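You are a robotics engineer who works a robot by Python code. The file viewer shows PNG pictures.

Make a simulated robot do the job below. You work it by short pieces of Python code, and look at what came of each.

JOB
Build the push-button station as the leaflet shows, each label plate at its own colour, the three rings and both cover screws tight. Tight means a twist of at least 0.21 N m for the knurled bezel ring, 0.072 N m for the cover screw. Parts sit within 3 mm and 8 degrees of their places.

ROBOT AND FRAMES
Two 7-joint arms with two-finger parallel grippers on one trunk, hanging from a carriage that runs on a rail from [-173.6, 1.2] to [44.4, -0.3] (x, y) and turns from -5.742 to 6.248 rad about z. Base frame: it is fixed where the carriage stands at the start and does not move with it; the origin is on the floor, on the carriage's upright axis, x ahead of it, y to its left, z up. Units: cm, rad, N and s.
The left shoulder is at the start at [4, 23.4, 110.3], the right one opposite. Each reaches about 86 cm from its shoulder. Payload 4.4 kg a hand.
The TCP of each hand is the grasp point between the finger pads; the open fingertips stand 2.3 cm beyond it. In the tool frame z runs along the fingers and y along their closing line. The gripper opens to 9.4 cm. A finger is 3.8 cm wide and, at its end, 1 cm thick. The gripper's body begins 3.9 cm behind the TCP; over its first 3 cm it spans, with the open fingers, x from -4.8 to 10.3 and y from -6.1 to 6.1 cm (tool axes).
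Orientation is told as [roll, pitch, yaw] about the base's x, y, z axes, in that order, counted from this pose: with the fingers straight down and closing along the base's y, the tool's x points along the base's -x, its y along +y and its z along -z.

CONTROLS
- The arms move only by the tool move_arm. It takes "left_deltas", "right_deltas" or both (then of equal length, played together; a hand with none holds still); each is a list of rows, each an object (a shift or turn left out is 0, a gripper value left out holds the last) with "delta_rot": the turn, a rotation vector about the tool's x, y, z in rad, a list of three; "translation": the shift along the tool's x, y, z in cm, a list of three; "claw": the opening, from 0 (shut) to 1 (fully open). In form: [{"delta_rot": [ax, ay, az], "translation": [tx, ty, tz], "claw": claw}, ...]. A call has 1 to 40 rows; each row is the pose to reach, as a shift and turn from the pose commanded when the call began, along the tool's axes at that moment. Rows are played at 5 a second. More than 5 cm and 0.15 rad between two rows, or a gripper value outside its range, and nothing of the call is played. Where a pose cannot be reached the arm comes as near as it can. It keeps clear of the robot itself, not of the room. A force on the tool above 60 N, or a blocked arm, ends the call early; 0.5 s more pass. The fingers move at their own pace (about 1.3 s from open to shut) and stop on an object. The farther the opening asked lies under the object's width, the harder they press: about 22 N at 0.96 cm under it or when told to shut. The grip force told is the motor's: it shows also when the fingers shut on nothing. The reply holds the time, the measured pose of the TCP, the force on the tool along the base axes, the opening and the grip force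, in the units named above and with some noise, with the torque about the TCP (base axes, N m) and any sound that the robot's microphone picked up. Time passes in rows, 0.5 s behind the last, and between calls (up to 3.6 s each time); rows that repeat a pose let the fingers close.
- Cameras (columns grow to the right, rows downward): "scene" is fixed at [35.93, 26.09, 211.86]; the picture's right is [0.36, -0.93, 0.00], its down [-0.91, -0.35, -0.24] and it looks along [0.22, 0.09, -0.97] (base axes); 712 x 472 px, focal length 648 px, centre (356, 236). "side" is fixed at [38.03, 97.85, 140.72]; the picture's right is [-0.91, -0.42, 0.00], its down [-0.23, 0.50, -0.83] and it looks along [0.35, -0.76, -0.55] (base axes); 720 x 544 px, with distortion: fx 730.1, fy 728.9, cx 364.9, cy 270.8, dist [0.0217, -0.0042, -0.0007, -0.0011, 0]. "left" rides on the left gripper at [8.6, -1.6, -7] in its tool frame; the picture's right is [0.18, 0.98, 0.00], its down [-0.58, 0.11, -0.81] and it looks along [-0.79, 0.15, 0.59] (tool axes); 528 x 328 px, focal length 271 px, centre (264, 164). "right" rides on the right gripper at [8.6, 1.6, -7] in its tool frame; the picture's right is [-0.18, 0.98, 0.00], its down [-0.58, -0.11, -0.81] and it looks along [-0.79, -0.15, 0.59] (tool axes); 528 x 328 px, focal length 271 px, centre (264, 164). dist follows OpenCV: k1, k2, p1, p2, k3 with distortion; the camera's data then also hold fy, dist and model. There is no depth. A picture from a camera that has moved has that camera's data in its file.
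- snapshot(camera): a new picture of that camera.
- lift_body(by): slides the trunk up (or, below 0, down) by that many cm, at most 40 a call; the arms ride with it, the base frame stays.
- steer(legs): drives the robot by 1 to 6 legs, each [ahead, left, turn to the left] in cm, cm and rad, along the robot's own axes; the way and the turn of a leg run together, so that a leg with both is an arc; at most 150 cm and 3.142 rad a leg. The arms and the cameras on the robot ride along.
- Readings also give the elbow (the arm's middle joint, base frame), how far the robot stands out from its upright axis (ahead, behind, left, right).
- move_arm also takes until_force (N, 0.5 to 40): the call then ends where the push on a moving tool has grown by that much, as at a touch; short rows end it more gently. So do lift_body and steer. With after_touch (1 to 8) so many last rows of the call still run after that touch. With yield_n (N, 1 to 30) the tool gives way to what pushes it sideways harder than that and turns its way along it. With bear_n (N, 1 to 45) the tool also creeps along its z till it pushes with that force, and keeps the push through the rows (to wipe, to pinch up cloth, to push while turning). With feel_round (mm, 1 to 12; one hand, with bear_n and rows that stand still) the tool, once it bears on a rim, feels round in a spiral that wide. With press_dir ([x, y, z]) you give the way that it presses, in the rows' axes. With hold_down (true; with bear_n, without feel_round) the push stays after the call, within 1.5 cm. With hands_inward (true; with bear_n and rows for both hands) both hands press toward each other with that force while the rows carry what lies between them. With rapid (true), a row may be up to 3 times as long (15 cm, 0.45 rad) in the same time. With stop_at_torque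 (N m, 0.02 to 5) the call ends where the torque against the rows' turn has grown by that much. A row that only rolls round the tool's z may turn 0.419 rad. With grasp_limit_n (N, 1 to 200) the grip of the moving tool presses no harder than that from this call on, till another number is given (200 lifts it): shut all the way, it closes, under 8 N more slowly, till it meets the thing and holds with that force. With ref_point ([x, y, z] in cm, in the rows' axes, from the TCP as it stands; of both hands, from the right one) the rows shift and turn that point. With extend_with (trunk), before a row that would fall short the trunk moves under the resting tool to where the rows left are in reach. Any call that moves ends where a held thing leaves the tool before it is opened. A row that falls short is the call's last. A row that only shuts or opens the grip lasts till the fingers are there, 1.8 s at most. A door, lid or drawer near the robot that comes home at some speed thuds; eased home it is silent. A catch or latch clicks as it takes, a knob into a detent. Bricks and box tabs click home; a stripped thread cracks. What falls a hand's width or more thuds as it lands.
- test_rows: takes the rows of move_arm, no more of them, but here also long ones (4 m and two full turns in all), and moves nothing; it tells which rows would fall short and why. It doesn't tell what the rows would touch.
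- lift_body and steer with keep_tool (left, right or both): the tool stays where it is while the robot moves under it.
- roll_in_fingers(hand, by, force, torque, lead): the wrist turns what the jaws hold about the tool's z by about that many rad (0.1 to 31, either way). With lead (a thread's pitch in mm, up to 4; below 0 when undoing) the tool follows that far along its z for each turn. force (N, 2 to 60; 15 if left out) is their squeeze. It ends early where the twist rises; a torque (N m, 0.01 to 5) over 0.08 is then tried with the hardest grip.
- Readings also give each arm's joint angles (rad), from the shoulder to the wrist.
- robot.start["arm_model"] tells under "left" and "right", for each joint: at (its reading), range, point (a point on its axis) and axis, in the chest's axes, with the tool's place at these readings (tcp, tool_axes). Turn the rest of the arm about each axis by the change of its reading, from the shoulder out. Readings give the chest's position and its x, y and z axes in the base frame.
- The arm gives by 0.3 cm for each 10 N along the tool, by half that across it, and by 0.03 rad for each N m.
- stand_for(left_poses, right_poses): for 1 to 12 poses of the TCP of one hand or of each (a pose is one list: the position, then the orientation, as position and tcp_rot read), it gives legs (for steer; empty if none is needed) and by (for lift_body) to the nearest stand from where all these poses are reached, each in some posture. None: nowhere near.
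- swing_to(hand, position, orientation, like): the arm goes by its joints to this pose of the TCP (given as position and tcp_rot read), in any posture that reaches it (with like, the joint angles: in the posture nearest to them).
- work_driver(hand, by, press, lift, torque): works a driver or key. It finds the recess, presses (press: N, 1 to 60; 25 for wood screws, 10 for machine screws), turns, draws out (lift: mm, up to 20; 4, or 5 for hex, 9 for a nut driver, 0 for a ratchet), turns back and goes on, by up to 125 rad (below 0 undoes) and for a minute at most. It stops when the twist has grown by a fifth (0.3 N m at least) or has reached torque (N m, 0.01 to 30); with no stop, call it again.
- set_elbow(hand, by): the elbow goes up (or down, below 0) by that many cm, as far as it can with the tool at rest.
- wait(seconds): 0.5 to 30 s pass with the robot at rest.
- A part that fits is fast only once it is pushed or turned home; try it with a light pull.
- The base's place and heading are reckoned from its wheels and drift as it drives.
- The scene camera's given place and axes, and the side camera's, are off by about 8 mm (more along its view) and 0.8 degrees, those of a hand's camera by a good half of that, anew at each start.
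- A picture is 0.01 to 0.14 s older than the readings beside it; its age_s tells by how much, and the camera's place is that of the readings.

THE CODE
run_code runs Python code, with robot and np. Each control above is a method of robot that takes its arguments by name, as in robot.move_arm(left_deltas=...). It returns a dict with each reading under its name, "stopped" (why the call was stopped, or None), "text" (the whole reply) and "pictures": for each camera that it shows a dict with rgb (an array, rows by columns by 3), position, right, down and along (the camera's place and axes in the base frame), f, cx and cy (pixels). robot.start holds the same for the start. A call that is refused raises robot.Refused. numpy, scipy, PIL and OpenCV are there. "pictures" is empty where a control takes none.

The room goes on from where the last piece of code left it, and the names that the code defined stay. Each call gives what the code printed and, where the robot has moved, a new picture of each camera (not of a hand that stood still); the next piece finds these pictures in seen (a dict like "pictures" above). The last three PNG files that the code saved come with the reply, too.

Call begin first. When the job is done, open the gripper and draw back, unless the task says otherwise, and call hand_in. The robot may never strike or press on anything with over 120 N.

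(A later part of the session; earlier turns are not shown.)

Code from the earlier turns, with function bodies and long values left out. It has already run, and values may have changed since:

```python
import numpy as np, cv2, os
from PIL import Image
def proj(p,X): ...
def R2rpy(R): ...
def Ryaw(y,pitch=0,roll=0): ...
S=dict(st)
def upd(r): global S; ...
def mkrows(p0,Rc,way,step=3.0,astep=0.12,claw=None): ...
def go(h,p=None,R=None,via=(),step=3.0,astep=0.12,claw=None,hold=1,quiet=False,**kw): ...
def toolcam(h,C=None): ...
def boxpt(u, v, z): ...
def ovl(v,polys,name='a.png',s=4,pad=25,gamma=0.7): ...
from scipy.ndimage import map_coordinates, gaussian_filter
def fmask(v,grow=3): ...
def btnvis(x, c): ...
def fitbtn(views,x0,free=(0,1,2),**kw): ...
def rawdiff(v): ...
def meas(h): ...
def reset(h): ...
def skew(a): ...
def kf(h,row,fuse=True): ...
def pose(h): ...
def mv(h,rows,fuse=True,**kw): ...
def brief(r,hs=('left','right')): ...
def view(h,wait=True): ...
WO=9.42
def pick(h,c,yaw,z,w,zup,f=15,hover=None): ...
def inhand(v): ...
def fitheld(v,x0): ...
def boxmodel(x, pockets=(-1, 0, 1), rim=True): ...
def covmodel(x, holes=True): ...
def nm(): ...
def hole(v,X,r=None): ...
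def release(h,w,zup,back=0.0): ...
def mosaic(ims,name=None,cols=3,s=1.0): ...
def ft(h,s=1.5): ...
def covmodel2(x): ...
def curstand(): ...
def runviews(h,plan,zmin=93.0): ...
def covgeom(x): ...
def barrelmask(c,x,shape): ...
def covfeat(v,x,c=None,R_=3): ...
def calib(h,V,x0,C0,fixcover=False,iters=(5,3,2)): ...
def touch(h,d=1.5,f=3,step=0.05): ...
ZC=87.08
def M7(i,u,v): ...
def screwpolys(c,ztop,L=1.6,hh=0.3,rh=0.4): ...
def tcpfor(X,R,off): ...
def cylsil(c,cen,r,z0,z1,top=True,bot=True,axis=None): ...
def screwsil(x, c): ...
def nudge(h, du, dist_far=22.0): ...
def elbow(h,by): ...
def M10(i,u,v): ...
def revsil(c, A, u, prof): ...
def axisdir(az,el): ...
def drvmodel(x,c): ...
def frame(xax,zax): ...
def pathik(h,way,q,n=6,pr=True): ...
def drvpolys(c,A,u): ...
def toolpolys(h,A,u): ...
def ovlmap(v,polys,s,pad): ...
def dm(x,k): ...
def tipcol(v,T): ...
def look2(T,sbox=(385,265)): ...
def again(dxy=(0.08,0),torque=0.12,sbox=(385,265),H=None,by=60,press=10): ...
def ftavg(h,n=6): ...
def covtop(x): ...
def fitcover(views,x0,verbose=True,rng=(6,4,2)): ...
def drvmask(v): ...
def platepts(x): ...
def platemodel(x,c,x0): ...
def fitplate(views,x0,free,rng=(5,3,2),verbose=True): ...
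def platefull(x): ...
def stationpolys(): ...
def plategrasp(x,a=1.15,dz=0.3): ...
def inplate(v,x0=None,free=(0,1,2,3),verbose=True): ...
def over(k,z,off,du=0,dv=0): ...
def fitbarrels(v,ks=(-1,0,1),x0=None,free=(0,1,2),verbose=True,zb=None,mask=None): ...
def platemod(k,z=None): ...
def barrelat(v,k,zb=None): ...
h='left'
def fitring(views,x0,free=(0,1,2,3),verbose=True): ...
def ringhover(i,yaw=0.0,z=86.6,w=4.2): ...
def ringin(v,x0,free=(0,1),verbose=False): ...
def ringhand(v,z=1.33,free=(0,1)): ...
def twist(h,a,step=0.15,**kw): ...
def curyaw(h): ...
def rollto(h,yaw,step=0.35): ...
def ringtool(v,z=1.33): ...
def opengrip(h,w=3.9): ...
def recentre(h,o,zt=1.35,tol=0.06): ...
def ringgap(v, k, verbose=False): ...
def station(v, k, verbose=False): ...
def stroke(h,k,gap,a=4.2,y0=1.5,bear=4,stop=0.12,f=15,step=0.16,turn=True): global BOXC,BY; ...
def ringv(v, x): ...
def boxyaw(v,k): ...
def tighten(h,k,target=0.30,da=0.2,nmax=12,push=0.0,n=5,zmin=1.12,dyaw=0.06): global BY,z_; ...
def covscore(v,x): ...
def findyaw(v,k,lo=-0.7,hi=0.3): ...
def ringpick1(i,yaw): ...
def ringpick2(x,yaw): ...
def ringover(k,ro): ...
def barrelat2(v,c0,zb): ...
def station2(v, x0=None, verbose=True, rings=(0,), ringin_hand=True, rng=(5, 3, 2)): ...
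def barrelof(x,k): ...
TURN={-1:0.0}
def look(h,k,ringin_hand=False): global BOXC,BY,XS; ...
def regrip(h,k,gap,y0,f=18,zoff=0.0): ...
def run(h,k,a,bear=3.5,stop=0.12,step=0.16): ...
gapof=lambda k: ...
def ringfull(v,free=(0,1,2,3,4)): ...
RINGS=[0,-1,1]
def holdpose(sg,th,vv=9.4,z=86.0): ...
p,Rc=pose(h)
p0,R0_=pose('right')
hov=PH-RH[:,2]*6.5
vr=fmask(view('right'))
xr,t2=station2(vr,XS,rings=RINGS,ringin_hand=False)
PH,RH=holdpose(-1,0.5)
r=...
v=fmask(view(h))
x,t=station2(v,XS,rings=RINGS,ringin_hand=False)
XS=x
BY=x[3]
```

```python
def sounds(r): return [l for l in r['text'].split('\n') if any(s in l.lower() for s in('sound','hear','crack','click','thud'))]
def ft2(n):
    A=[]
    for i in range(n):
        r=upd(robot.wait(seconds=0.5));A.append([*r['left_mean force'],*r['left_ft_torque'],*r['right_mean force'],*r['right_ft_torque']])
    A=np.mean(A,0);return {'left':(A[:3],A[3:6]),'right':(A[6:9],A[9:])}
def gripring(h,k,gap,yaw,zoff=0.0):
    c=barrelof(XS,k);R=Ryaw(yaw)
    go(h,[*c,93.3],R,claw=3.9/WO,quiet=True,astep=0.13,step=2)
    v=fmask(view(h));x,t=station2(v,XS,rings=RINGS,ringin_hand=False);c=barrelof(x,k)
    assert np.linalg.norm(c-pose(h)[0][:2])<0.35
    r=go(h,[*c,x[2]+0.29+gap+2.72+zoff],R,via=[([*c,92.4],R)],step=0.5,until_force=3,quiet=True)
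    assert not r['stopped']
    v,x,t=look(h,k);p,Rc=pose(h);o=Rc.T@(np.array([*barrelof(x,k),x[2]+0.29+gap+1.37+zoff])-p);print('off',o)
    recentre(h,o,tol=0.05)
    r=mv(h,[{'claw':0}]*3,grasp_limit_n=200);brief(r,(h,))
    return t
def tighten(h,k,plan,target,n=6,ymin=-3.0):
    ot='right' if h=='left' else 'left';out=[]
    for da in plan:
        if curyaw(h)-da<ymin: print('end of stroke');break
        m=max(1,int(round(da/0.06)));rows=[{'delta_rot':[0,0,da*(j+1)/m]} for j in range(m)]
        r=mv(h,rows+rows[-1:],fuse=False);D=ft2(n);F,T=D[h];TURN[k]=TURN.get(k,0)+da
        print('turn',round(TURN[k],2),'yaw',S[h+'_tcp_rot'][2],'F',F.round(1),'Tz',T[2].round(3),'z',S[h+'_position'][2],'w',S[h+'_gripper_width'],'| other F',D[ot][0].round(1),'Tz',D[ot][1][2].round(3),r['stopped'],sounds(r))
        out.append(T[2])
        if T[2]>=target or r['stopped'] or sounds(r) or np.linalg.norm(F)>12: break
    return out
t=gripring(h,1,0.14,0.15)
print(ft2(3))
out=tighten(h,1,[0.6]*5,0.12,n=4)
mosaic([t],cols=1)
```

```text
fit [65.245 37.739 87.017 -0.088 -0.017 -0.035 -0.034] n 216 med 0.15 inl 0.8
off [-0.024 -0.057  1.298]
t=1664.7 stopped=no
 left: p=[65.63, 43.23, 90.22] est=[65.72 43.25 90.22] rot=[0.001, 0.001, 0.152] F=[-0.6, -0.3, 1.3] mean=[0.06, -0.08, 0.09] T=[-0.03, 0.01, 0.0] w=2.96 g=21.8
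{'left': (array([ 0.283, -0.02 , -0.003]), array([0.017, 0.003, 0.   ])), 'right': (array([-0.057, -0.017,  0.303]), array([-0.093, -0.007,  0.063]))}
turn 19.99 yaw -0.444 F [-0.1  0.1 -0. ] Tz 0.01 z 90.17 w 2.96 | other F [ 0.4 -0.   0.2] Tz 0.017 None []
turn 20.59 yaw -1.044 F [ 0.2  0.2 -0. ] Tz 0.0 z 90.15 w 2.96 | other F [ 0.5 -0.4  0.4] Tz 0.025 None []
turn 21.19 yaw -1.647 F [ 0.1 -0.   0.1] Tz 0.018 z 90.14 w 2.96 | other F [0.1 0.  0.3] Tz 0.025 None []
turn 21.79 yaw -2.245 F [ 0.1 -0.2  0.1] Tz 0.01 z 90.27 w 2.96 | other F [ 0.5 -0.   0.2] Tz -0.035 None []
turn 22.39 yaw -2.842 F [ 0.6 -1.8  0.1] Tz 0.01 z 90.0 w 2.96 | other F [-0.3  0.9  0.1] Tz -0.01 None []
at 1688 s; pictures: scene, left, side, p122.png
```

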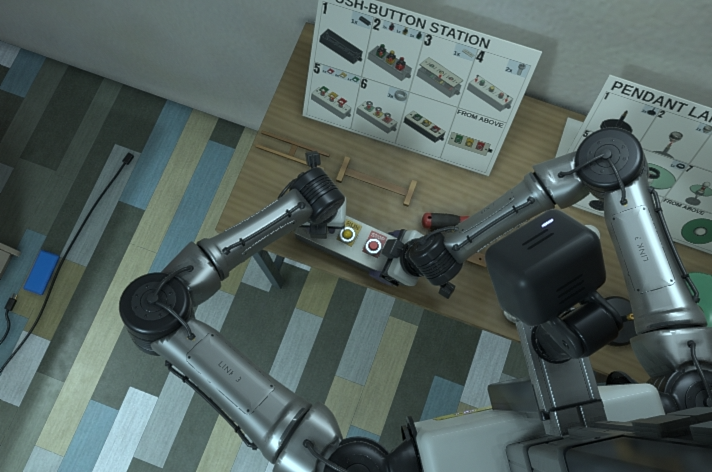

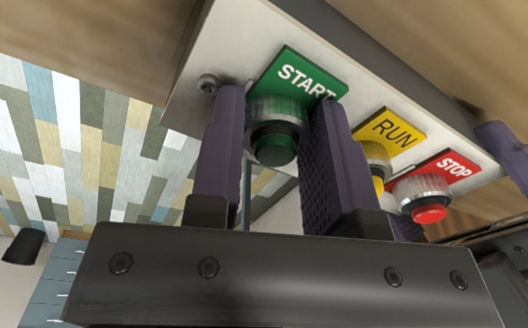

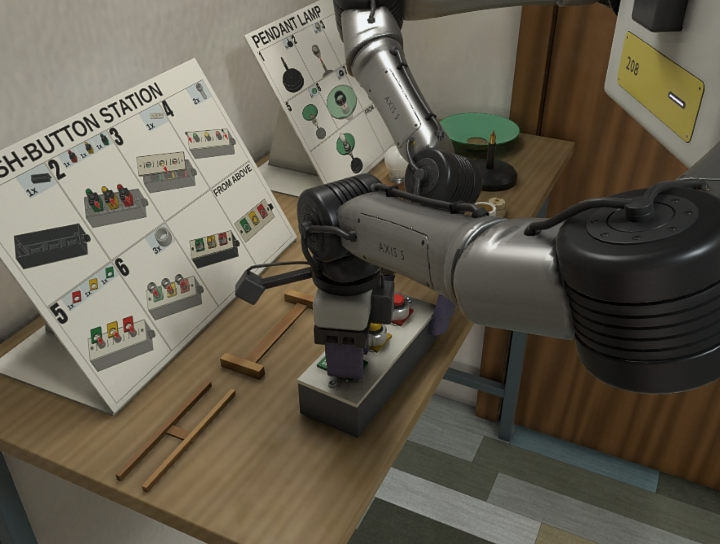

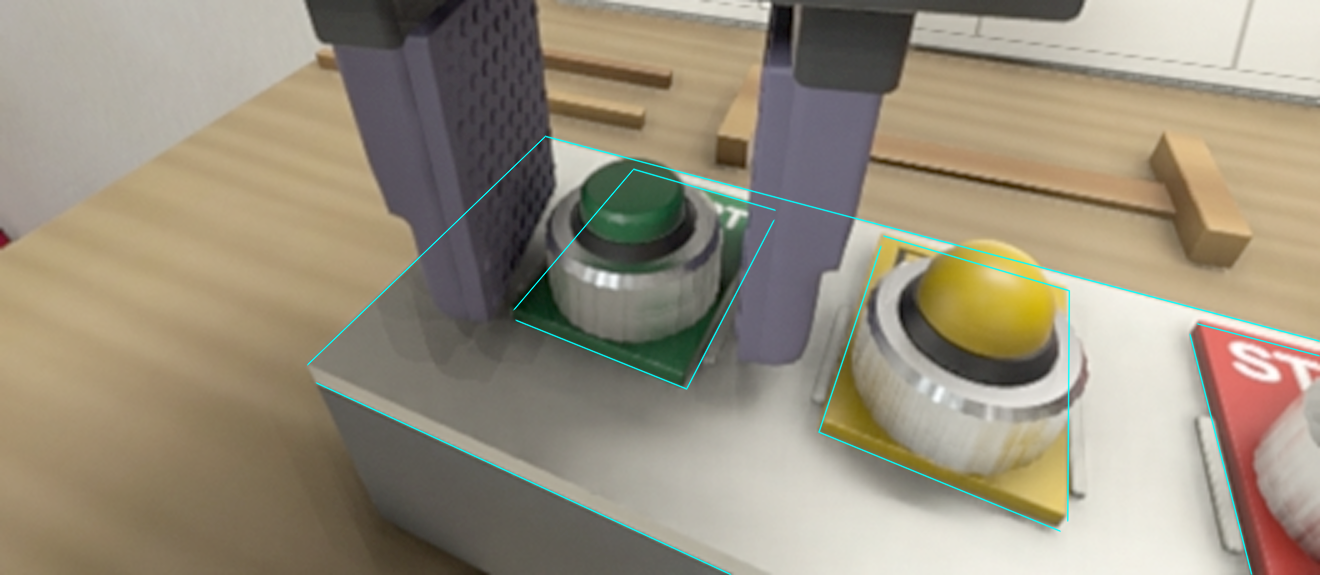

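```python
regrip(h,1,0.05,0.15,f=200);print()
out=tighten(h,1,[0.5,0.5,0.4,0.4,0.3,0.3,0.3,0.3],0.13,n=5)
```

```text
off [-0.08 -0.03  1.37] off [-0.08 -0.04  1.39]
turn 22.89 yaw -0.351 F [-0.2  0.4  0.1] Tz 0.008 z 90.16 w 2.98 | other F [ 1.2 -0.7  0.5] Tz -0.132 None []
turn 23.39 yaw -0.853 F [-0.4  0.3  0.2] Tz 0.014 z 90.16 w 2.98 | other F [ 1.1 -0.3  0.3] Tz -0.106 None []
turn 23.79 yaw -1.256 F [-0.5  0.3  0.2] Tz 0.008 z 90.15 w 2.98 | other F [ 1.1 -0.9  0.3] Tz -0.12 None []
turn 24.19 yaw -1.658 F [-0.1 -0.2  0.1] Tz 0.056 z 90.15 w 2.95 | other F [ 0.5 -0.3 -0.1] Tz -0.106 None []
turn 24.49 yaw -1.951 F [0.3 0.3 0.2] Tz 0.058 z 90.14 w 2.95 | other F [ 0.4 -0.6  0. ] Tz -0.036 None []
turn 24.79 yaw -2.249 F [ 0.6  0.6 -0.2] Tz 0.108 z 90.12 w 2.95 | other F [-0.  -0.8  0.2] Tz -0.098 None []
turn 25.09 yaw -2.547 F [ 0.8 -2.  -0.2] Tz 0.106 z 90.12 w 2.95 | other F [-0.4  1.2 -0.1] Tz -0.1 None []
turn 25.39 yaw -2.852 F [ 0.5 -0.5  0.1] Tz 0.154 z 90.12 w 2.95 | other F [-0.6 -0.1  0.1] Tz -0.116 None []
at 1727 s; pictures: scene, side
```

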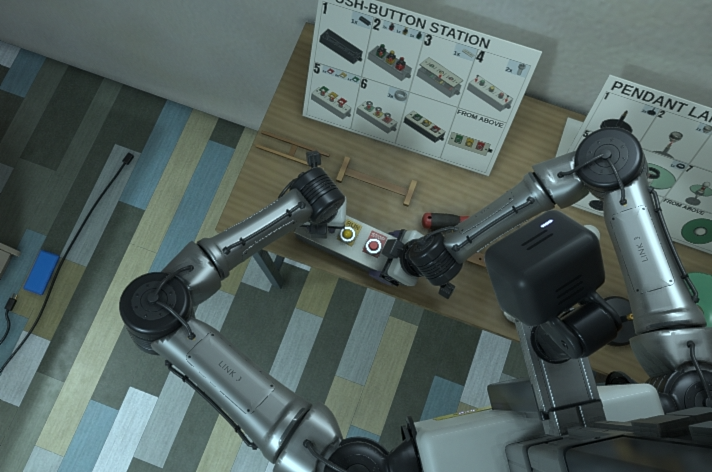

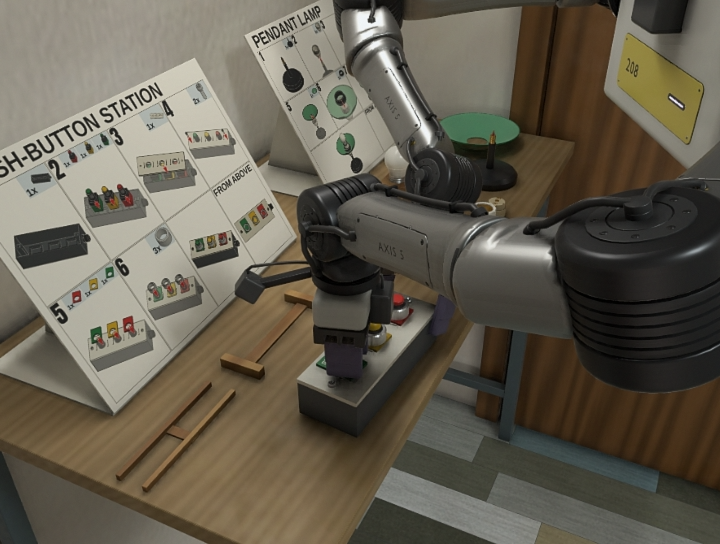

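```python
regrip(h,1,0.0,0.15,f=200);print()
out=tighten(h,1,[0.3,0.3,0.25,0.25,0.2,0.2,0.2,0.2],0.28,n=7)
v,x,t=look(h,1);print(x);mosaic([t],cols=1)
```

```text
off [-0.   -0.05  1.44] off [-0.   -0.04  1.34]
turn 25.69 yaw -0.146 F [-0.1  0.   0. ] Tz -0.003 z 90.08 w 2.96 | other F [ 0.8 -0.3  0.1] Tz -0.061 None []
turn 25.99 yaw -0.443 F [ 0.3 -0.6  0.1] Tz 0.169 z 90.08 w 2.95 | other F [0.4 0.4 0.2] Tz -0.169 None []
turn 26.24 yaw -0.693 F [-0.3  0.5  0.2] Tz 0.147 z 90.08 w 2.98 | other F [ 0.9 -1.   0.2] Tz -0.264 None []
turn 26.49 yaw -0.943 F [-0.1  0.3  0.4] Tz 0.063 z 90.07 w 3.0 | other F [ 0.7 -0.8  0.3] Tz -0.157 None []
turn 26.69 yaw -1.144 F [0.3 0.6 0.3] Tz 0.154 z 90.07 w 2.93 | other F [ 0.4 -1.1  0.1] Tz -0.211 None []
turn 26.89 yaw -1.342 F [0.7 0.6 0.3] Tz 0.147 z 90.07 w 2.99 | other F [-0.2 -0.9  0.2] Tz -0.1 None []
turn 27.09 yaw -1.55 F [-0.1 -0.1  0.2] Tz 0.03 z 90.07 w 2.98 | other F [ 0.6 -0.6  0.1] Tz -0.064 None []
turn 27.29 yaw -1.743 F [0.6 1.5 0.2] Tz 0.154 z 90.13 w 2.92 | other F [-0.6 -1.2 -0. ] Tz -0.124 None []
[65.272 37.575 86.989 -0.104 -0.04   0.028 -0.05 ]
at 1770 s; pictures: scene, left, side, p123.png
```

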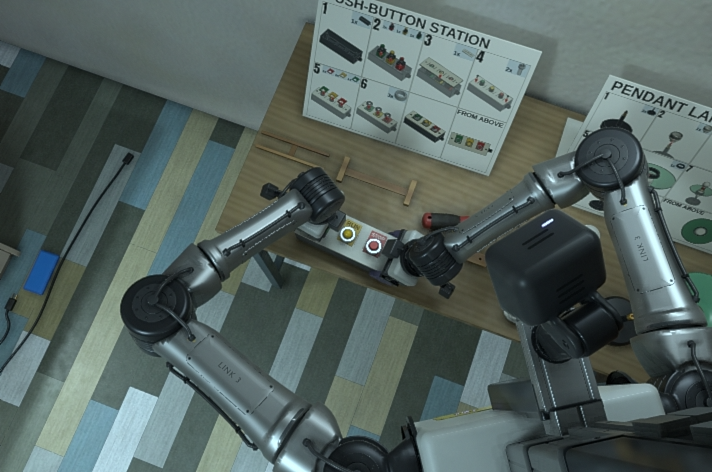

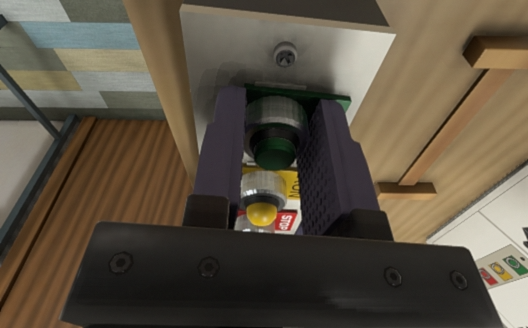

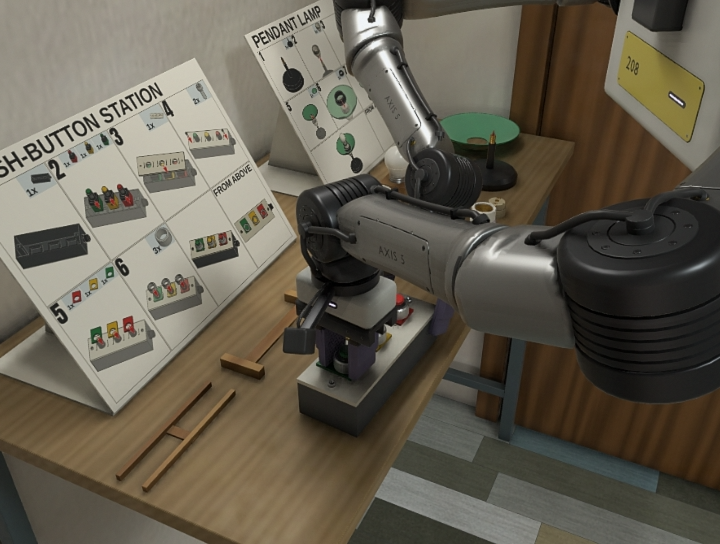

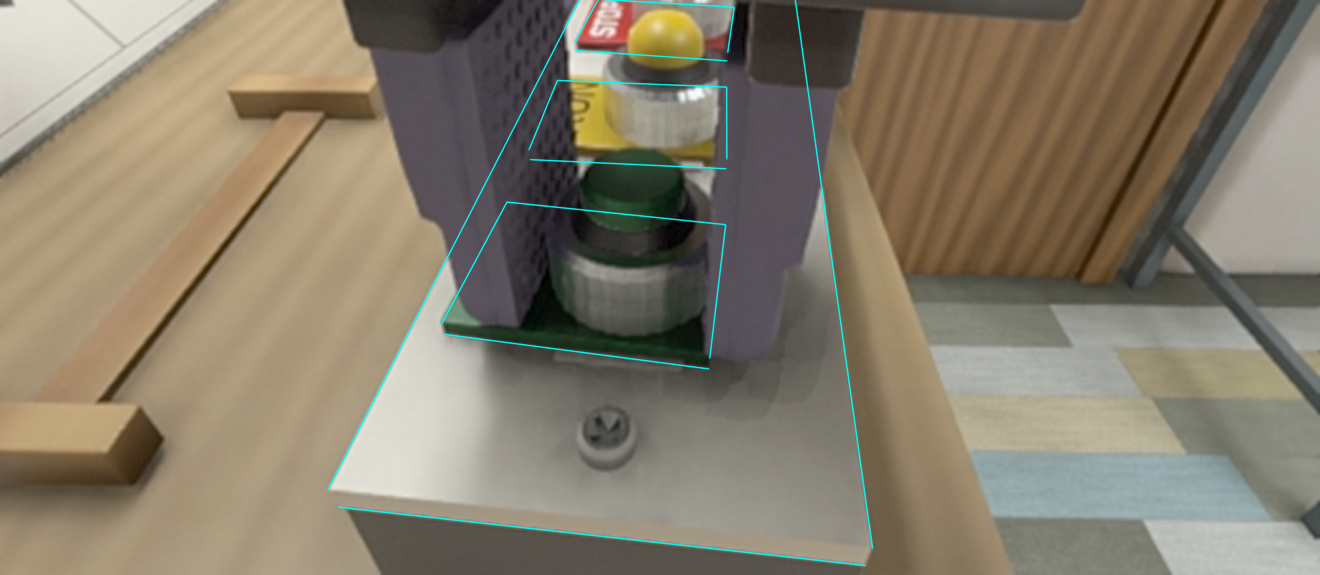

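```python
def unwrap(v,z0=1.6,z1=2.5,r=1.52,n=241):
    c=toolcam(v['h']);th=np.linspace(-0.9,0.9,n);zs=np.linspace(z0,z1,14)
    P=np.array([[r*np.cos(t),r*np.sin(t),z] for z in zs for t in th]);uv=proj(c,P)
    g=v['rgb'].astype(float).mean(2)
    return map_coordinates(g,[uv[:,1],uv[:,0]],order=3).reshape(len(zs),n)
def finesweep(h,n=18,da=0.035,ns=4):
    rows=[];strips=[]
    for i in range(n):
        r=mv(h,[{'delta_rot':[0,0,da]}]*2,fuse=False);T0=r[h+'_ft_torque'][2];Ts=[]
        for j in range(ns):
            r2=upd(robot.wait(seconds=0.5));Ts.append(r2[h+'_ft_torque'][2])
        v=view(h,wait=False);strips.append(unwrap(v))
        print(i,'yaw',S[h+'_tcp_rot'][2],'q7',S[h+'_joint angles'][6],'w',S[h+'_gripper_width'],'g',S[h+'_grasp_force'],'T',T0,Ts,'mean',np.mean(Ts).round(3),'F',np.round(r2[h+'_mean force'],1),sounds(r))
    return strips
strips=finesweep(h)
im=np.concatenate([np.repeat(s-gaussian_filter(s,(0,10)),2,0) for s in strips],0)
Image.fromarray(np.clip(128+im*8,0,255).astype(np.uint8)).resize((241*5,im.shape[0]*2),Image.BICUBIC).save(nm())
```

```text
0 yaw -1.778 q7 -1.218 w 2.94 g 22.3 T 0.32 [0.27, 0.19, 0.18, 0.16] mean 0.2 F [-0.   0.1  0.2] []
1 yaw -1.81 q7 -1.251 w 2.95 g 21.5 T 0.32 [0.23, 0.11, 0.16, 0.08] mean 0.145 F [0.5 0.3 0.4] []
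2 yaw -1.847 q7 -1.288 w 2.98 g 22.1 T 0.26 [0.17, 0.16, 0.24, 0.22] mean 0.198 F [ 0.6 -0.   0.2] []
3 yaw -1.885 q7 -1.323 w 2.99 g 21.6 T 0.24 [0.11, 0.14, 0.16, 0.09] mean 0.125 F [0.8 0.2 0.1] []
4 yaw -1.916 q7 -1.356 w 3.02 g 21.8 T 0.2 [0.18, 0.16, 0.17, 0.09] mean 0.15 F [ 0.7 -1.   0.2] []
5 yaw -1.953 q7 -1.393 w 2.99 g 21.7 T 0.2 [0.18, 0.17, 0.12, 0.09] mean 0.14 F [0.4 0.1 0.1] []
6 yaw -1.988 q7 -1.428 w 2.99 g 22.0 T 0.14 [0.02, 0.16, 0.15, 0.11] mean 0.11 F [ 0.4  0.  -0.3] []
7 yaw -2.025 q7 -1.468 w 2.99 g 21.7 T 0.14 [0.13, 0.11, 0.07, 0.07] mean 0.095 F [0.5 0.5 0.1] []
8 yaw -2.058 q7 -1.499 w 3.0 g 22.2 T 0.14 [0.13, 0.12, 0.09, 0.11] mean 0.112 F [ 0.1 -0.1  0.2] []
9 yaw -2.096 q7 -1.539 w 2.99 g 22.3 T 0.13 [0.06, 0.05, 0.04, 0.03] mean 0.045 F [ 0.1  0.3 -0.4] []
10 yaw -2.13 q7 -1.573 w 2.98 g 21.9 T 0.04 [0.06, 0.1, 0.03, 0.14] mean 0.082 F [-0.6  0.6  0.2] []
11 yaw -2.167 q7 -1.607 w 2.96 g 22.1 T 0.07 [0.03, 0.01, -0.04, 0.0] mean 0.0 F [-0.6  0.2  0.1] []
12 yaw -2.202 q7 -1.642 w 2.94 g 22.6 T 0.07 [0.02, -0.04, -0.03, 0.05] mean 0.0 F [-0.4  0.2  0.5] []
13 yaw -2.232 q7 -1.672 w 2.94 g 22.1 T 0.17 [0.15, 0.14, 0.16, 0.18] mean 0.158 F [0.7 0.1 0.2] []
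14 yaw -2.264 q7 -1.705 w 2.94 g 22.0 T 0.26 [0.27, 0.15, 0.13, 0.05] mean 0.15 F [0.5 0.1 0.1] []
15 yaw -2.308 q7 -1.749 w 2.94 g 21.7 T 0.3 [0.19, 0.16, 0.14, 0.08] mean 0.142 F [ 0.7 -1.7  0.4] []
16 yaw -2.338 q7 -1.773 w 2.94 g 21.9 T 0.32 [0.26, 0.24, 0.19, 0.16] mean 0.212 F [ 0.4 -0.4 -0.1] []
17 yaw -2.372 q7 -1.806 w 2.95 g 21.7 T 0.32 [0.22, 0.21, 0.26, 0.21] mean 0.225 F [1.  0.2 0.2] []
at 1816 s; pictures: scene, left, side, p124.png
```

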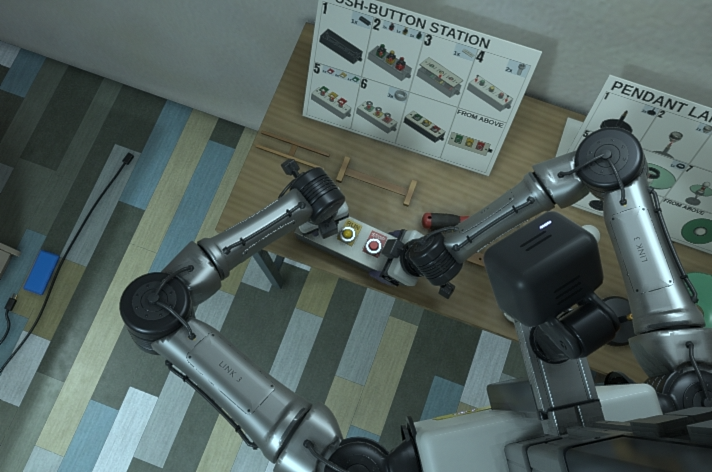

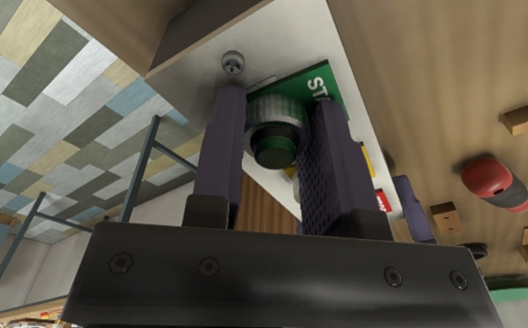

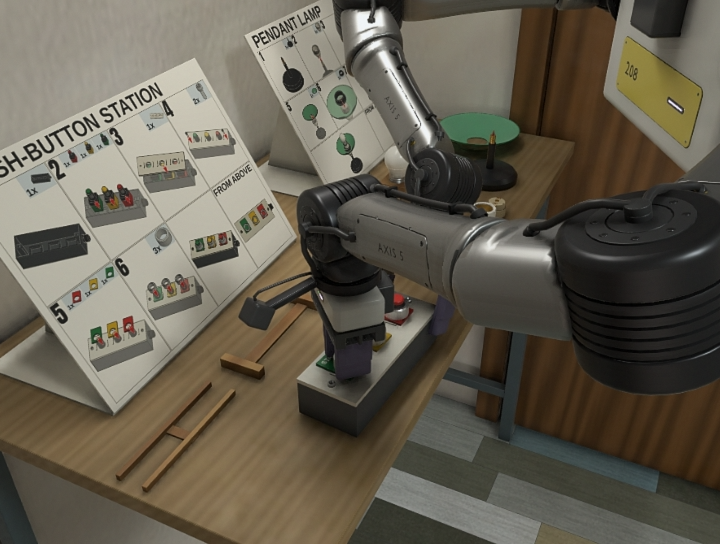

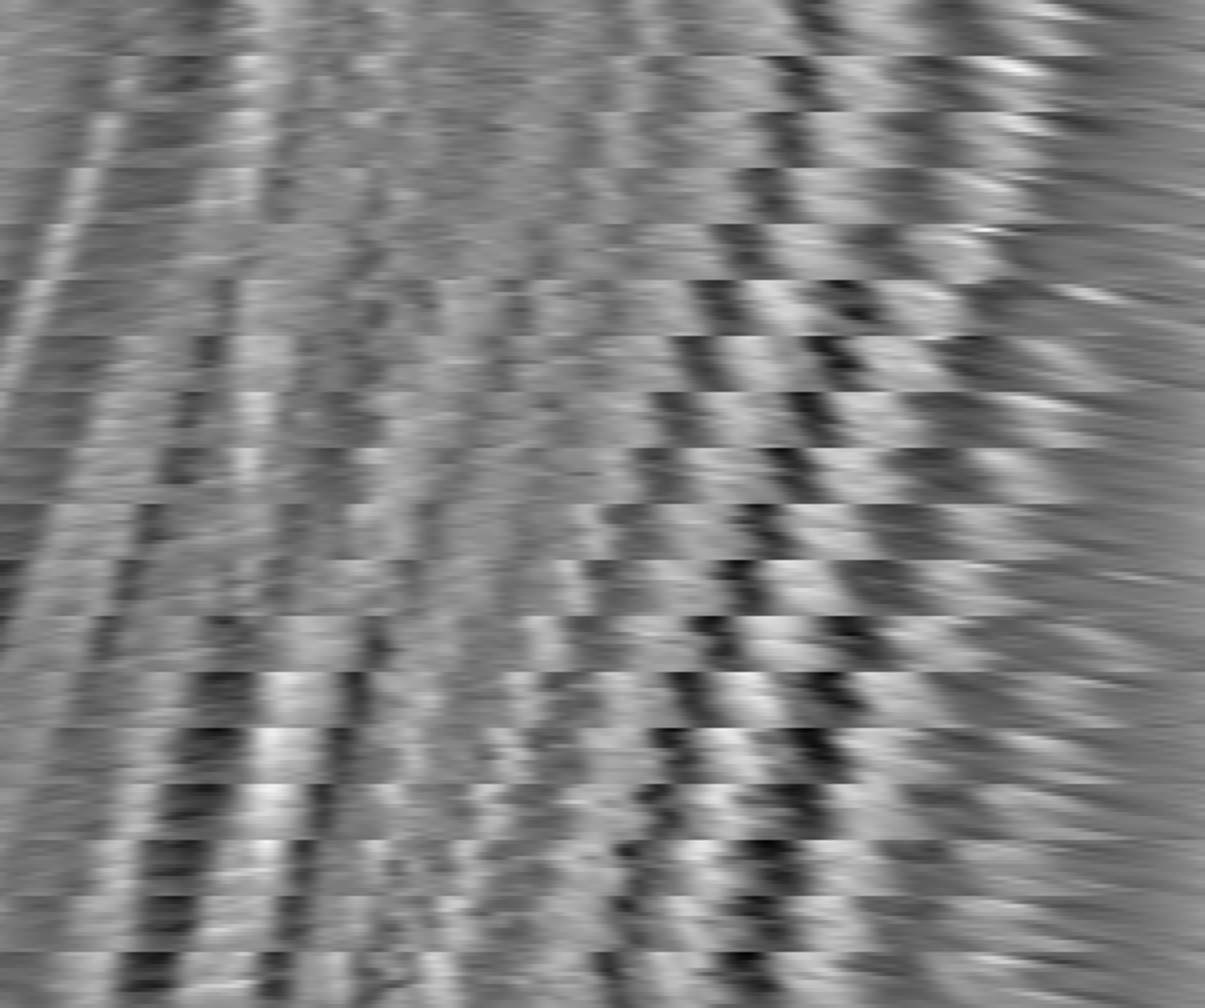

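```python
opengrip(h);reset(h)
p,Rc=pose(h);go(h,p+[0,0,3.3],Rc,step=1.0,quiet=True)
v=fmask(view(h));x,t=station2(v,np.r_[XS[:2],ZC,-0.09],rings=RINGS,ringin_hand=False);XS=x;BY=x[3];BOXC=x[:2].copy()
p,Rc=pose(h);c=barrelof(XS,0)
rows=mkrows(p,Rc,[([*c,93.3],Ryaw(-0.7)),([*c,90.1],Ryaw(-0.7)),([*c,90.1],Ryaw(-2.7))],3,0.15)
print(robot.test_rows(left_deltas=rows)['text'])
print(ft2(2),S['right_position'],S['right_gripper_width'])
mosaic([t],cols=1)
```

```text
fit [65.286 37.643 87.134 -0.096  0.    -0.034 -0.042] n 281 med 0.1 inl 0.96
every row is in reach
{'left': (array([ 0.41 , -0.045,  0.14 ]), array([ 0.02 , -0.025, -0.015])), 'right': (array([ 0.605, -0.45 ,  0.24 ]), array([-0.15 ,  0.015, -0.055]))} [64.33, 28.14, 86.01] 7.59
at 1820 s; pictures: scene, left, side, p125.png
```

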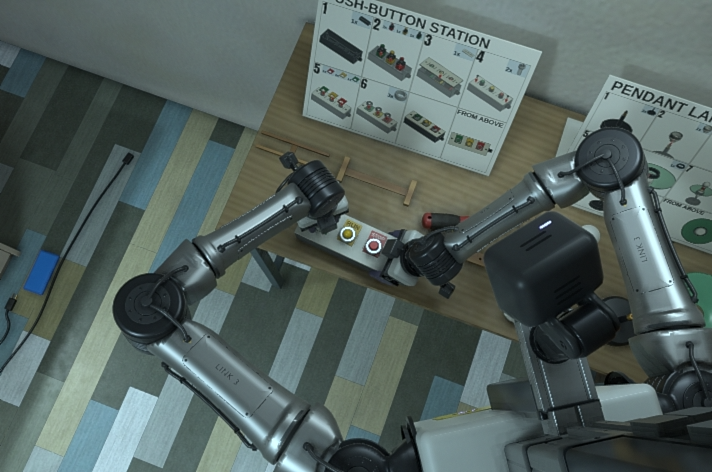

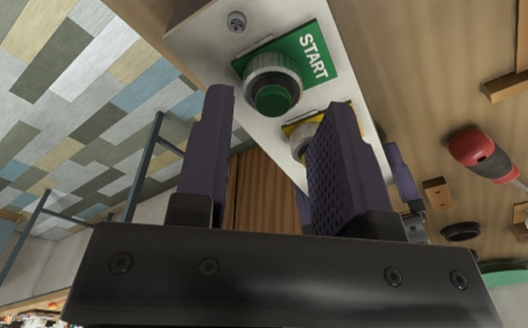

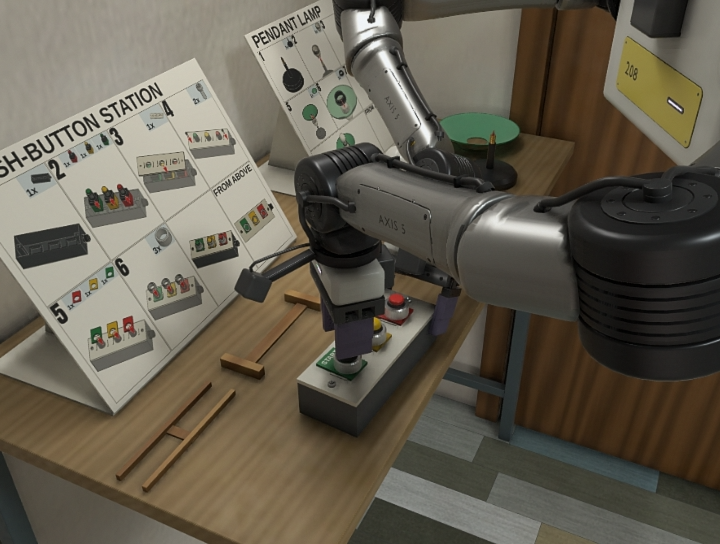

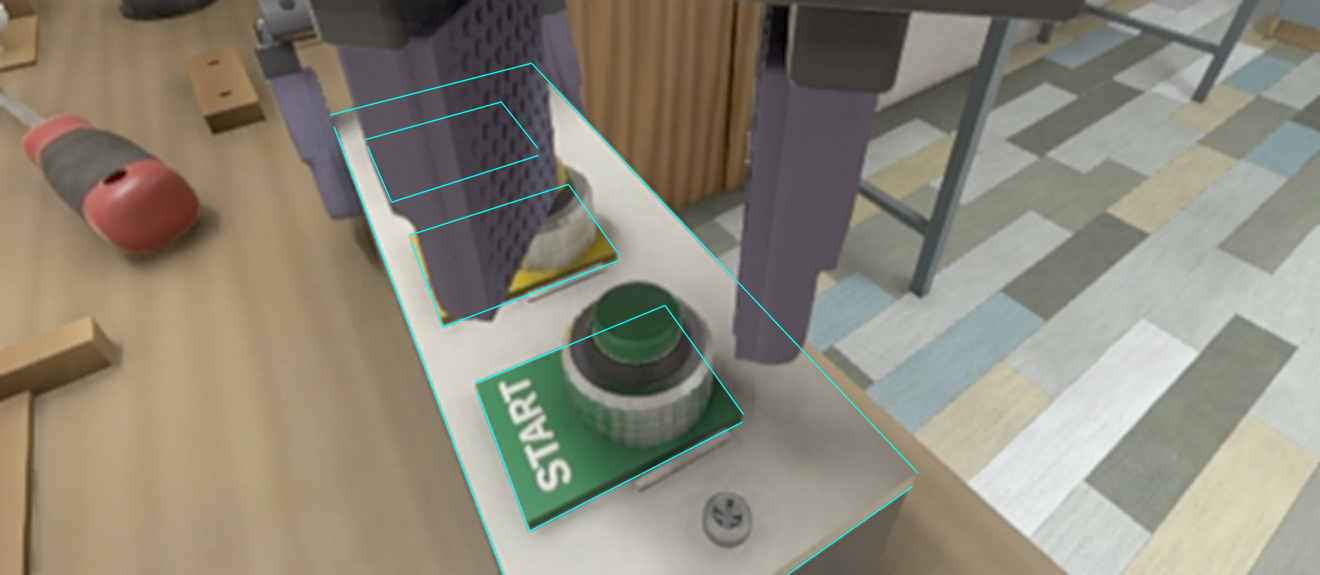

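```python
def sweep(h,n,da=0.06,ymin=-2.75,top=0.42):
    strips=[];Ts=[];ot='right' if h=='left' else 'left'
    for i in range(n):
        if curyaw(h)-da<ymin: break
        r=mv(h,[{'delta_rot':[0,0,da]}]*2,fuse=False);T0=r[h+'_ft_torque'][2]
        v=view(h,wait=False);strips.append(unwrap(v));Ts.append(T0)
        print(i,'yaw',S[h+'_tcp_rot'][2],'w',S[h+'_gripper_width'],'T',T0,'F',r[h+'_wrist_force'],'z',S[h+'_position'][2],'| other T',r[ot+'_ft_torque'][2],r['stopped'] or '',sounds(r) or '')
        if r['stopped'] or sounds(r) or T0>top or np.linalg.norm(r[h+'_wrist_force'])>10: break
    im=np.concatenate([(s-gaussian_filter(s,(0,10)))[2:12] for s in strips],0)
    Image.fromarray(np.clip(128+im*8,0,255).astype(np.uint8)).resize((241*5,im.shape[0]*3),Image.BICUBIC).save(nm())
    return Ts,strips
t=gripring(h,0,0.0,-0.7)
Ts,strips=sweep(h,32)
```

```text
fit [65.322 37.701 87.105 -0.092  0.043 -0.017 -0.026] n 290 med 0.1 inl 0.83
off [-0.062  0.008  1.337]
t=1827.9 stopped=no
 left: p=[65.37, 37.66, 90.19] est=[65.38 37.66 90.14] rot=[-0.002, 0.0, -0.698] F=[-0.2, -0.3, 0.2] mean=[-0.29, 0.23, -0.02] T=[-0.02, 0.01, 0.01] w=2.97 g=22.2
0 yaw -0.761 w 2.94 T 0.09 F [0.3, -1.0, 0.1] z 90.2 | other T -0.15  
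1 yaw -0.811 w 2.94 T 0.21 F [-0.3, 0.2, -0.1] z 90.19 | other T -0.2  
2 yaw -0.876 w 2.93 T 0.29 F [-0.2, -2.0, 0.2] z 90.19 | other T -0.3  
3 yaw -0.928 w 2.93 T 0.31 F [1.1, 0.0, 1.2] z 90.02 | other T -0.18  
4 yaw -0.987 w 2.93 T 0.29 F [0.4, -0.5, -0.1] z 90.02 | other T -0.24  
5 yaw -1.049 w 2.93 T 0.27 F [0.3, -0.1, 0.9] z 90.02 | other T -0.21  
6 yaw -1.105 w 2.93 T 0.37 F [-0.8, 0.3, 0.0] z 90.02 | other T -0.41  
7 yaw -1.169 w 2.93 T 0.36 F [-0.2, 0.1, 0.1] z 90.02 | other T -0.29  
8 yaw -1.227 w 2.93 T 0.32 F [0.1, 0.0, 1.2] z 90.02 | other T -0.31  
9 yaw -1.291 w 2.97 T 0.27 F [0.1, -0.1, 1.8] z 90.02 | other T -0.28  
10 yaw -1.355 w 2.98 T 0.23 F [-0.1, 0.0, 0.3] z 90.15 | other T -0.18  
11 yaw -1.414 w 2.99 T 0.2 F [-0.6, 0.5, 1.4] z 90.19 | other T -0.28  
12 yaw -1.474 w 2.99 T 0.15 F [-0.3, 0.1, 0.8] z 90.19 | other T -0.18  
13 yaw -1.533 w 2.99 T 0.13 F [-0.9, 1.2, -0.2] z 90.19 | other T -0.24  
14 yaw -1.596 w 2.97 T 0.06 F [-0.8, -0.2, 0.9] z 90.19 | other T -0.23  
15 yaw -1.657 w 2.95 T 0.03 F [0.4, 0.5, 0.5] z 90.19 | other T -0.11  
16 yaw -1.71 w 2.95 T 0.24 F [1.4, 0.0, -0.5] z 90.19 | other T -0.35  
17 yaw -1.769 w 2.95 T 0.34 F [0.8, -0.4, 0.0] z 90.19 | other T -0.26  
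18 yaw -1.825 w 2.95 T 0.39 F [2.0, 0.1, 0.4] z 90.19 | other T -0.22  
19 yaw -1.888 w 2.94 T 0.25 F [0.6, 0.3, -0.2] z 90.19 | other T -0.32  
20 yaw -1.951 w 3.01 T 0.25 F [0.5, 0.3, 0.4] z 90.18 | other T -0.32  
21 yaw -2.011 w 3.02 T 0.23 F [-0.1, 0.4, 0.1] z 90.11 | other T -0.2  
22 yaw -2.076 w 3.02 T 0.18 F [1.0, 0.1, 0.4] z 90.11 | other T -0.22  
23 yaw -2.136 w 2.99 T 0.07 F [-0.8, -0.4, 1.5] z 90.11 | other T -0.07  
24 yaw -2.196 w 2.95 T 0.09 F [-1.8, -0.4, 1.0] z 90.1 | other T 0.02  
25 yaw -2.258 w 2.94 T 0.01 F [-0.5, 0.4, 0.5] z 90.05 | other T -0.19  
26 yaw -2.312 w 2.94 T 0.2 F [-0.1, -0.8, 0.4] z 90.05 | other T -0.16  
27 yaw -2.373 w 2.94 T 0.36 F [-0.2, 0.6, 0.6] z 90.05 | other T -0.24  
28 yaw -2.43 w 2.97 T 0.22 F [0.7, 0.4, -0.6] z 90.05 | other T -0.23  
29 yaw -2.491 w 2.99 T 0.22 F [0.9, -1.5, 0.0] z 90.05 | other T -0.2  
30 yaw -2.554 w 2.99 T 0.16 F [1.2, 0.4, 0.7] z 90.05 | other T -0.22  
31 yaw -2.615 w 2.99 T 0.15 F [-0.3, -0.1, 0.3] z 90.05 | other T -0.23
at 1844 s; pictures: scene, left, side, p126.png
```

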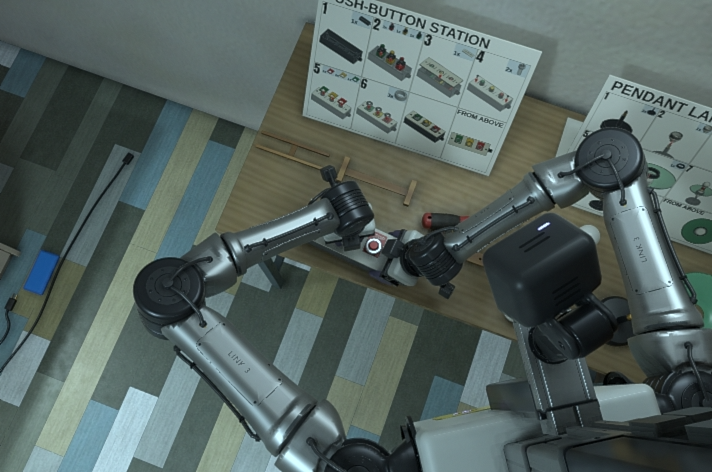

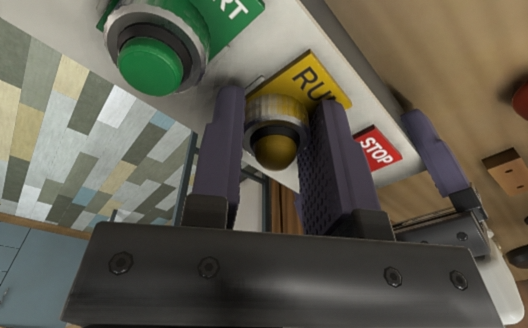

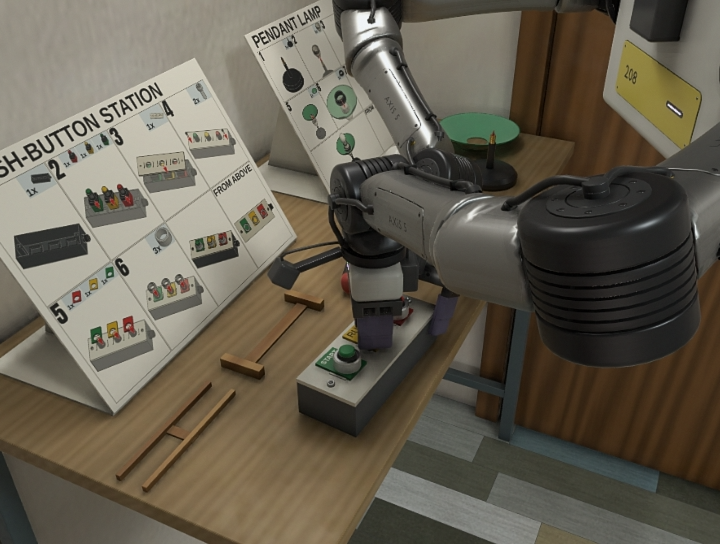

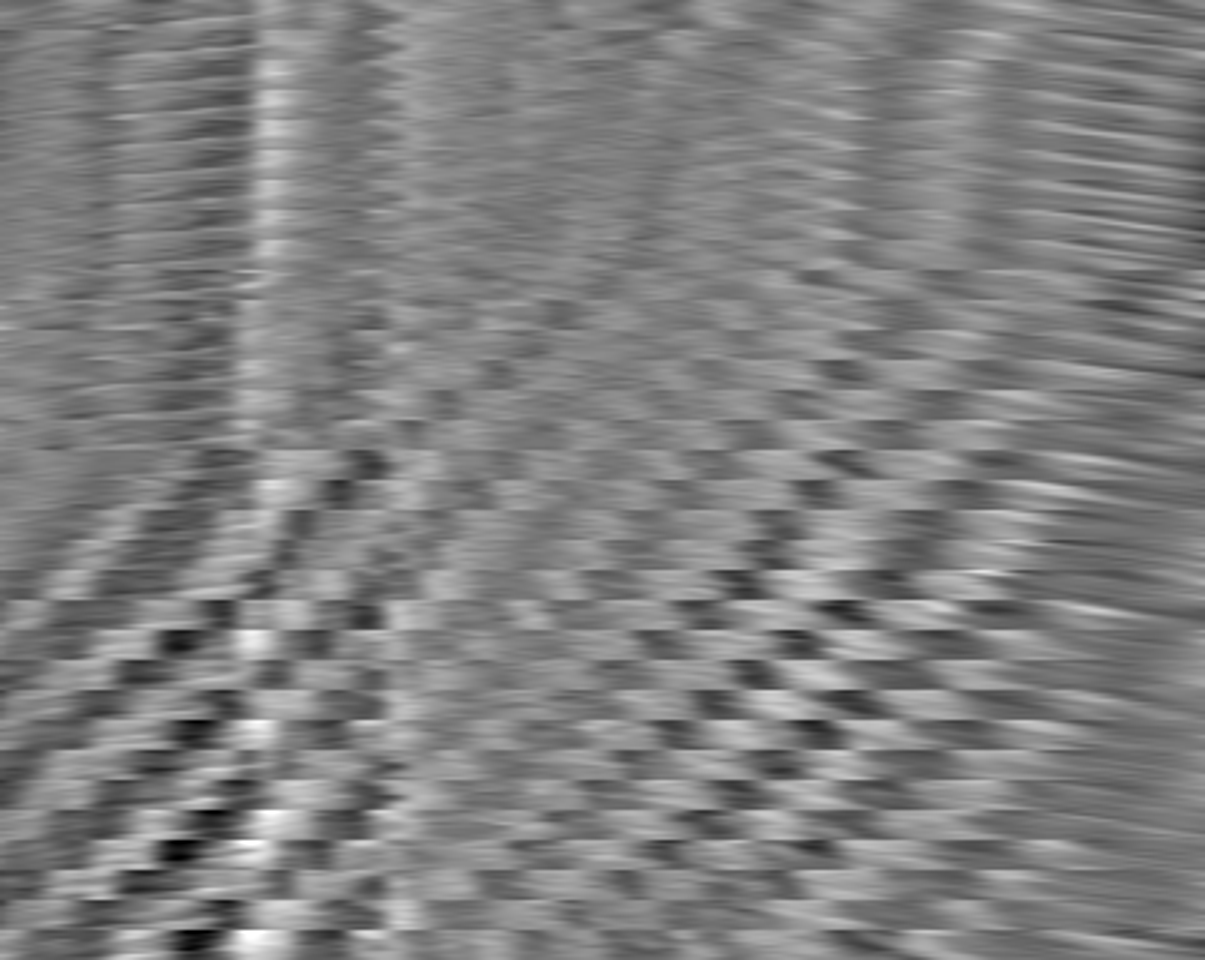

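```python
opengrip(h);reset(h)
p,Rc=pose(h);go(h,p+[0,0,3.5],Rc,step=1.0,quiet=True)
p,Rc=pose(h);go(h,p+[0.5,6,3],Ryaw(-1.66),step=2,quiet=True)
r=mv('right',[{'claw':1.0}]*2);brief(r,('right',));reset('right')
p,Rc=pose('right');go('right',p-Rc[:,2]*8,Rc,step=1.0,via=[(p-Rc[:,2]*2,Rc)])
v=fmask(view(h));x,t=station2(v,np.r_[XS[:2],ZC,-0.095],rings=RINGS,ringin_hand=False);XS=x;BY=x[3];BOXC=x[:2].copy()
PL,RL=holdpose(1,0.45);print(PL,R2rpy(RL))
p,Rc=pose(h)
q=pathik(h,[(p,Rc),(PL-RL[:,2]*7,RL),(PL,RL)],S['left_joint angles'],n=3)
p,Rc=pose('right');c=barrelof(XS,-1)
print()
q=pathik('right',[(p,Rc),([*c,94],Ryaw(2.3)),([*c,90.1],Ryaw(2.3)),([*c,90.1],Ryaw(0.3))],S['right_joint angles'],n=3)
mosaic([t],cols=1)
```

```text
t=1849.8 stopped=no
 right: p=[64.32, 28.15, 86.01] est=[64.27 28.2  86.  ] rot=[0.002, -0.501, 1.481] F=[-0.1, 0.2, -0.5] mean=[0.19, -0.19, -0.08] T=[0.01, 0.02, 0.0] w=9.38 g=0.1
t=1851.8 stopped=no
 right: p=[64.04, 24.35, 92.93] est=[64.02 24.34 92.98] rot=[0.0, -0.501, 1.481] F=[-0.7, 0.8, 0.3] mean=None T=[-0.01, -0.01, -0.01] w=9.38 g=0.0
fit [65.347 37.705 87.078 -0.095 -0.008 -0.054 -0.034] n 362 med 0.14 inl 0.94
[66.237 47.063 86.   ] [-0.    -0.45  -1.666]
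0.0 [ 1.51  0.85 -1.7   1.81  1.64 -1.37 -1.28] [ 36.  58. 117.]
0.0 [ 1.45  0.86 -1.66  1.67  1.78 -1.36 -1.45] [ 35.  58. 115.]
0.0 [ 1.39  0.85 -1.62  1.52  1.92 -1.39 -1.63] [ 35.  58. 113.]
0.0 [ 1.36  0.84 -1.63  1.53  1.9  -1.34 -1.62] [ 35.  58. 112.]
0.0 [ 1.32  0.83 -1.64  1.54  1.87 -1.3  -1.61] [ 36.  58. 111.]
0.0 [ 1.29  0.82 -1.65  1.54  1.85 -1.26 -1.6 ] [ 36.  57. 110.]

0.0 [ 1.7   0.15 -2.    2.01  1.22 -0.92  0.79] [ 84.  -1. 122.]
0.0 [ 1.7   0.06 -1.95  1.83  1.5  -1.03  0.3 ] [ 83.   2. 122.]
0.0 [ 1.68 -0.05 -1.92  1.63  1.66 -1.21 -0.11] [ 80.   6. 121.]
0.0 [ 1.66 -0.05 -1.94  1.62  1.65 -1.19 -0.1 ] [ 80.   6. 121.]
0.0 [ 1.64 -0.06 -1.96  1.61  1.63 -1.18 -0.1 ] [ 80.   6. 120.]
0.0 [ 1.62 -0.06 -1.97  1.6   1.61 -1.17 -0.1 ] [ 80.   6. 119.]
0.0 [ 1.63 -0.07 -1.98  1.6   1.62 -1.15  0.56] [ 80.   6. 119.]
0.0 [ 1.64 -0.07 -1.99  1.6   1.63 -1.14  1.23] [ 80.   6. 120.]
0.0 [ 1.65 -0.08 -2.01  1.6   1.65 -1.12  1.89] [ 80.   6. 120.]
at 1852 s; pictures: scene, right, left, side, p127.png
```

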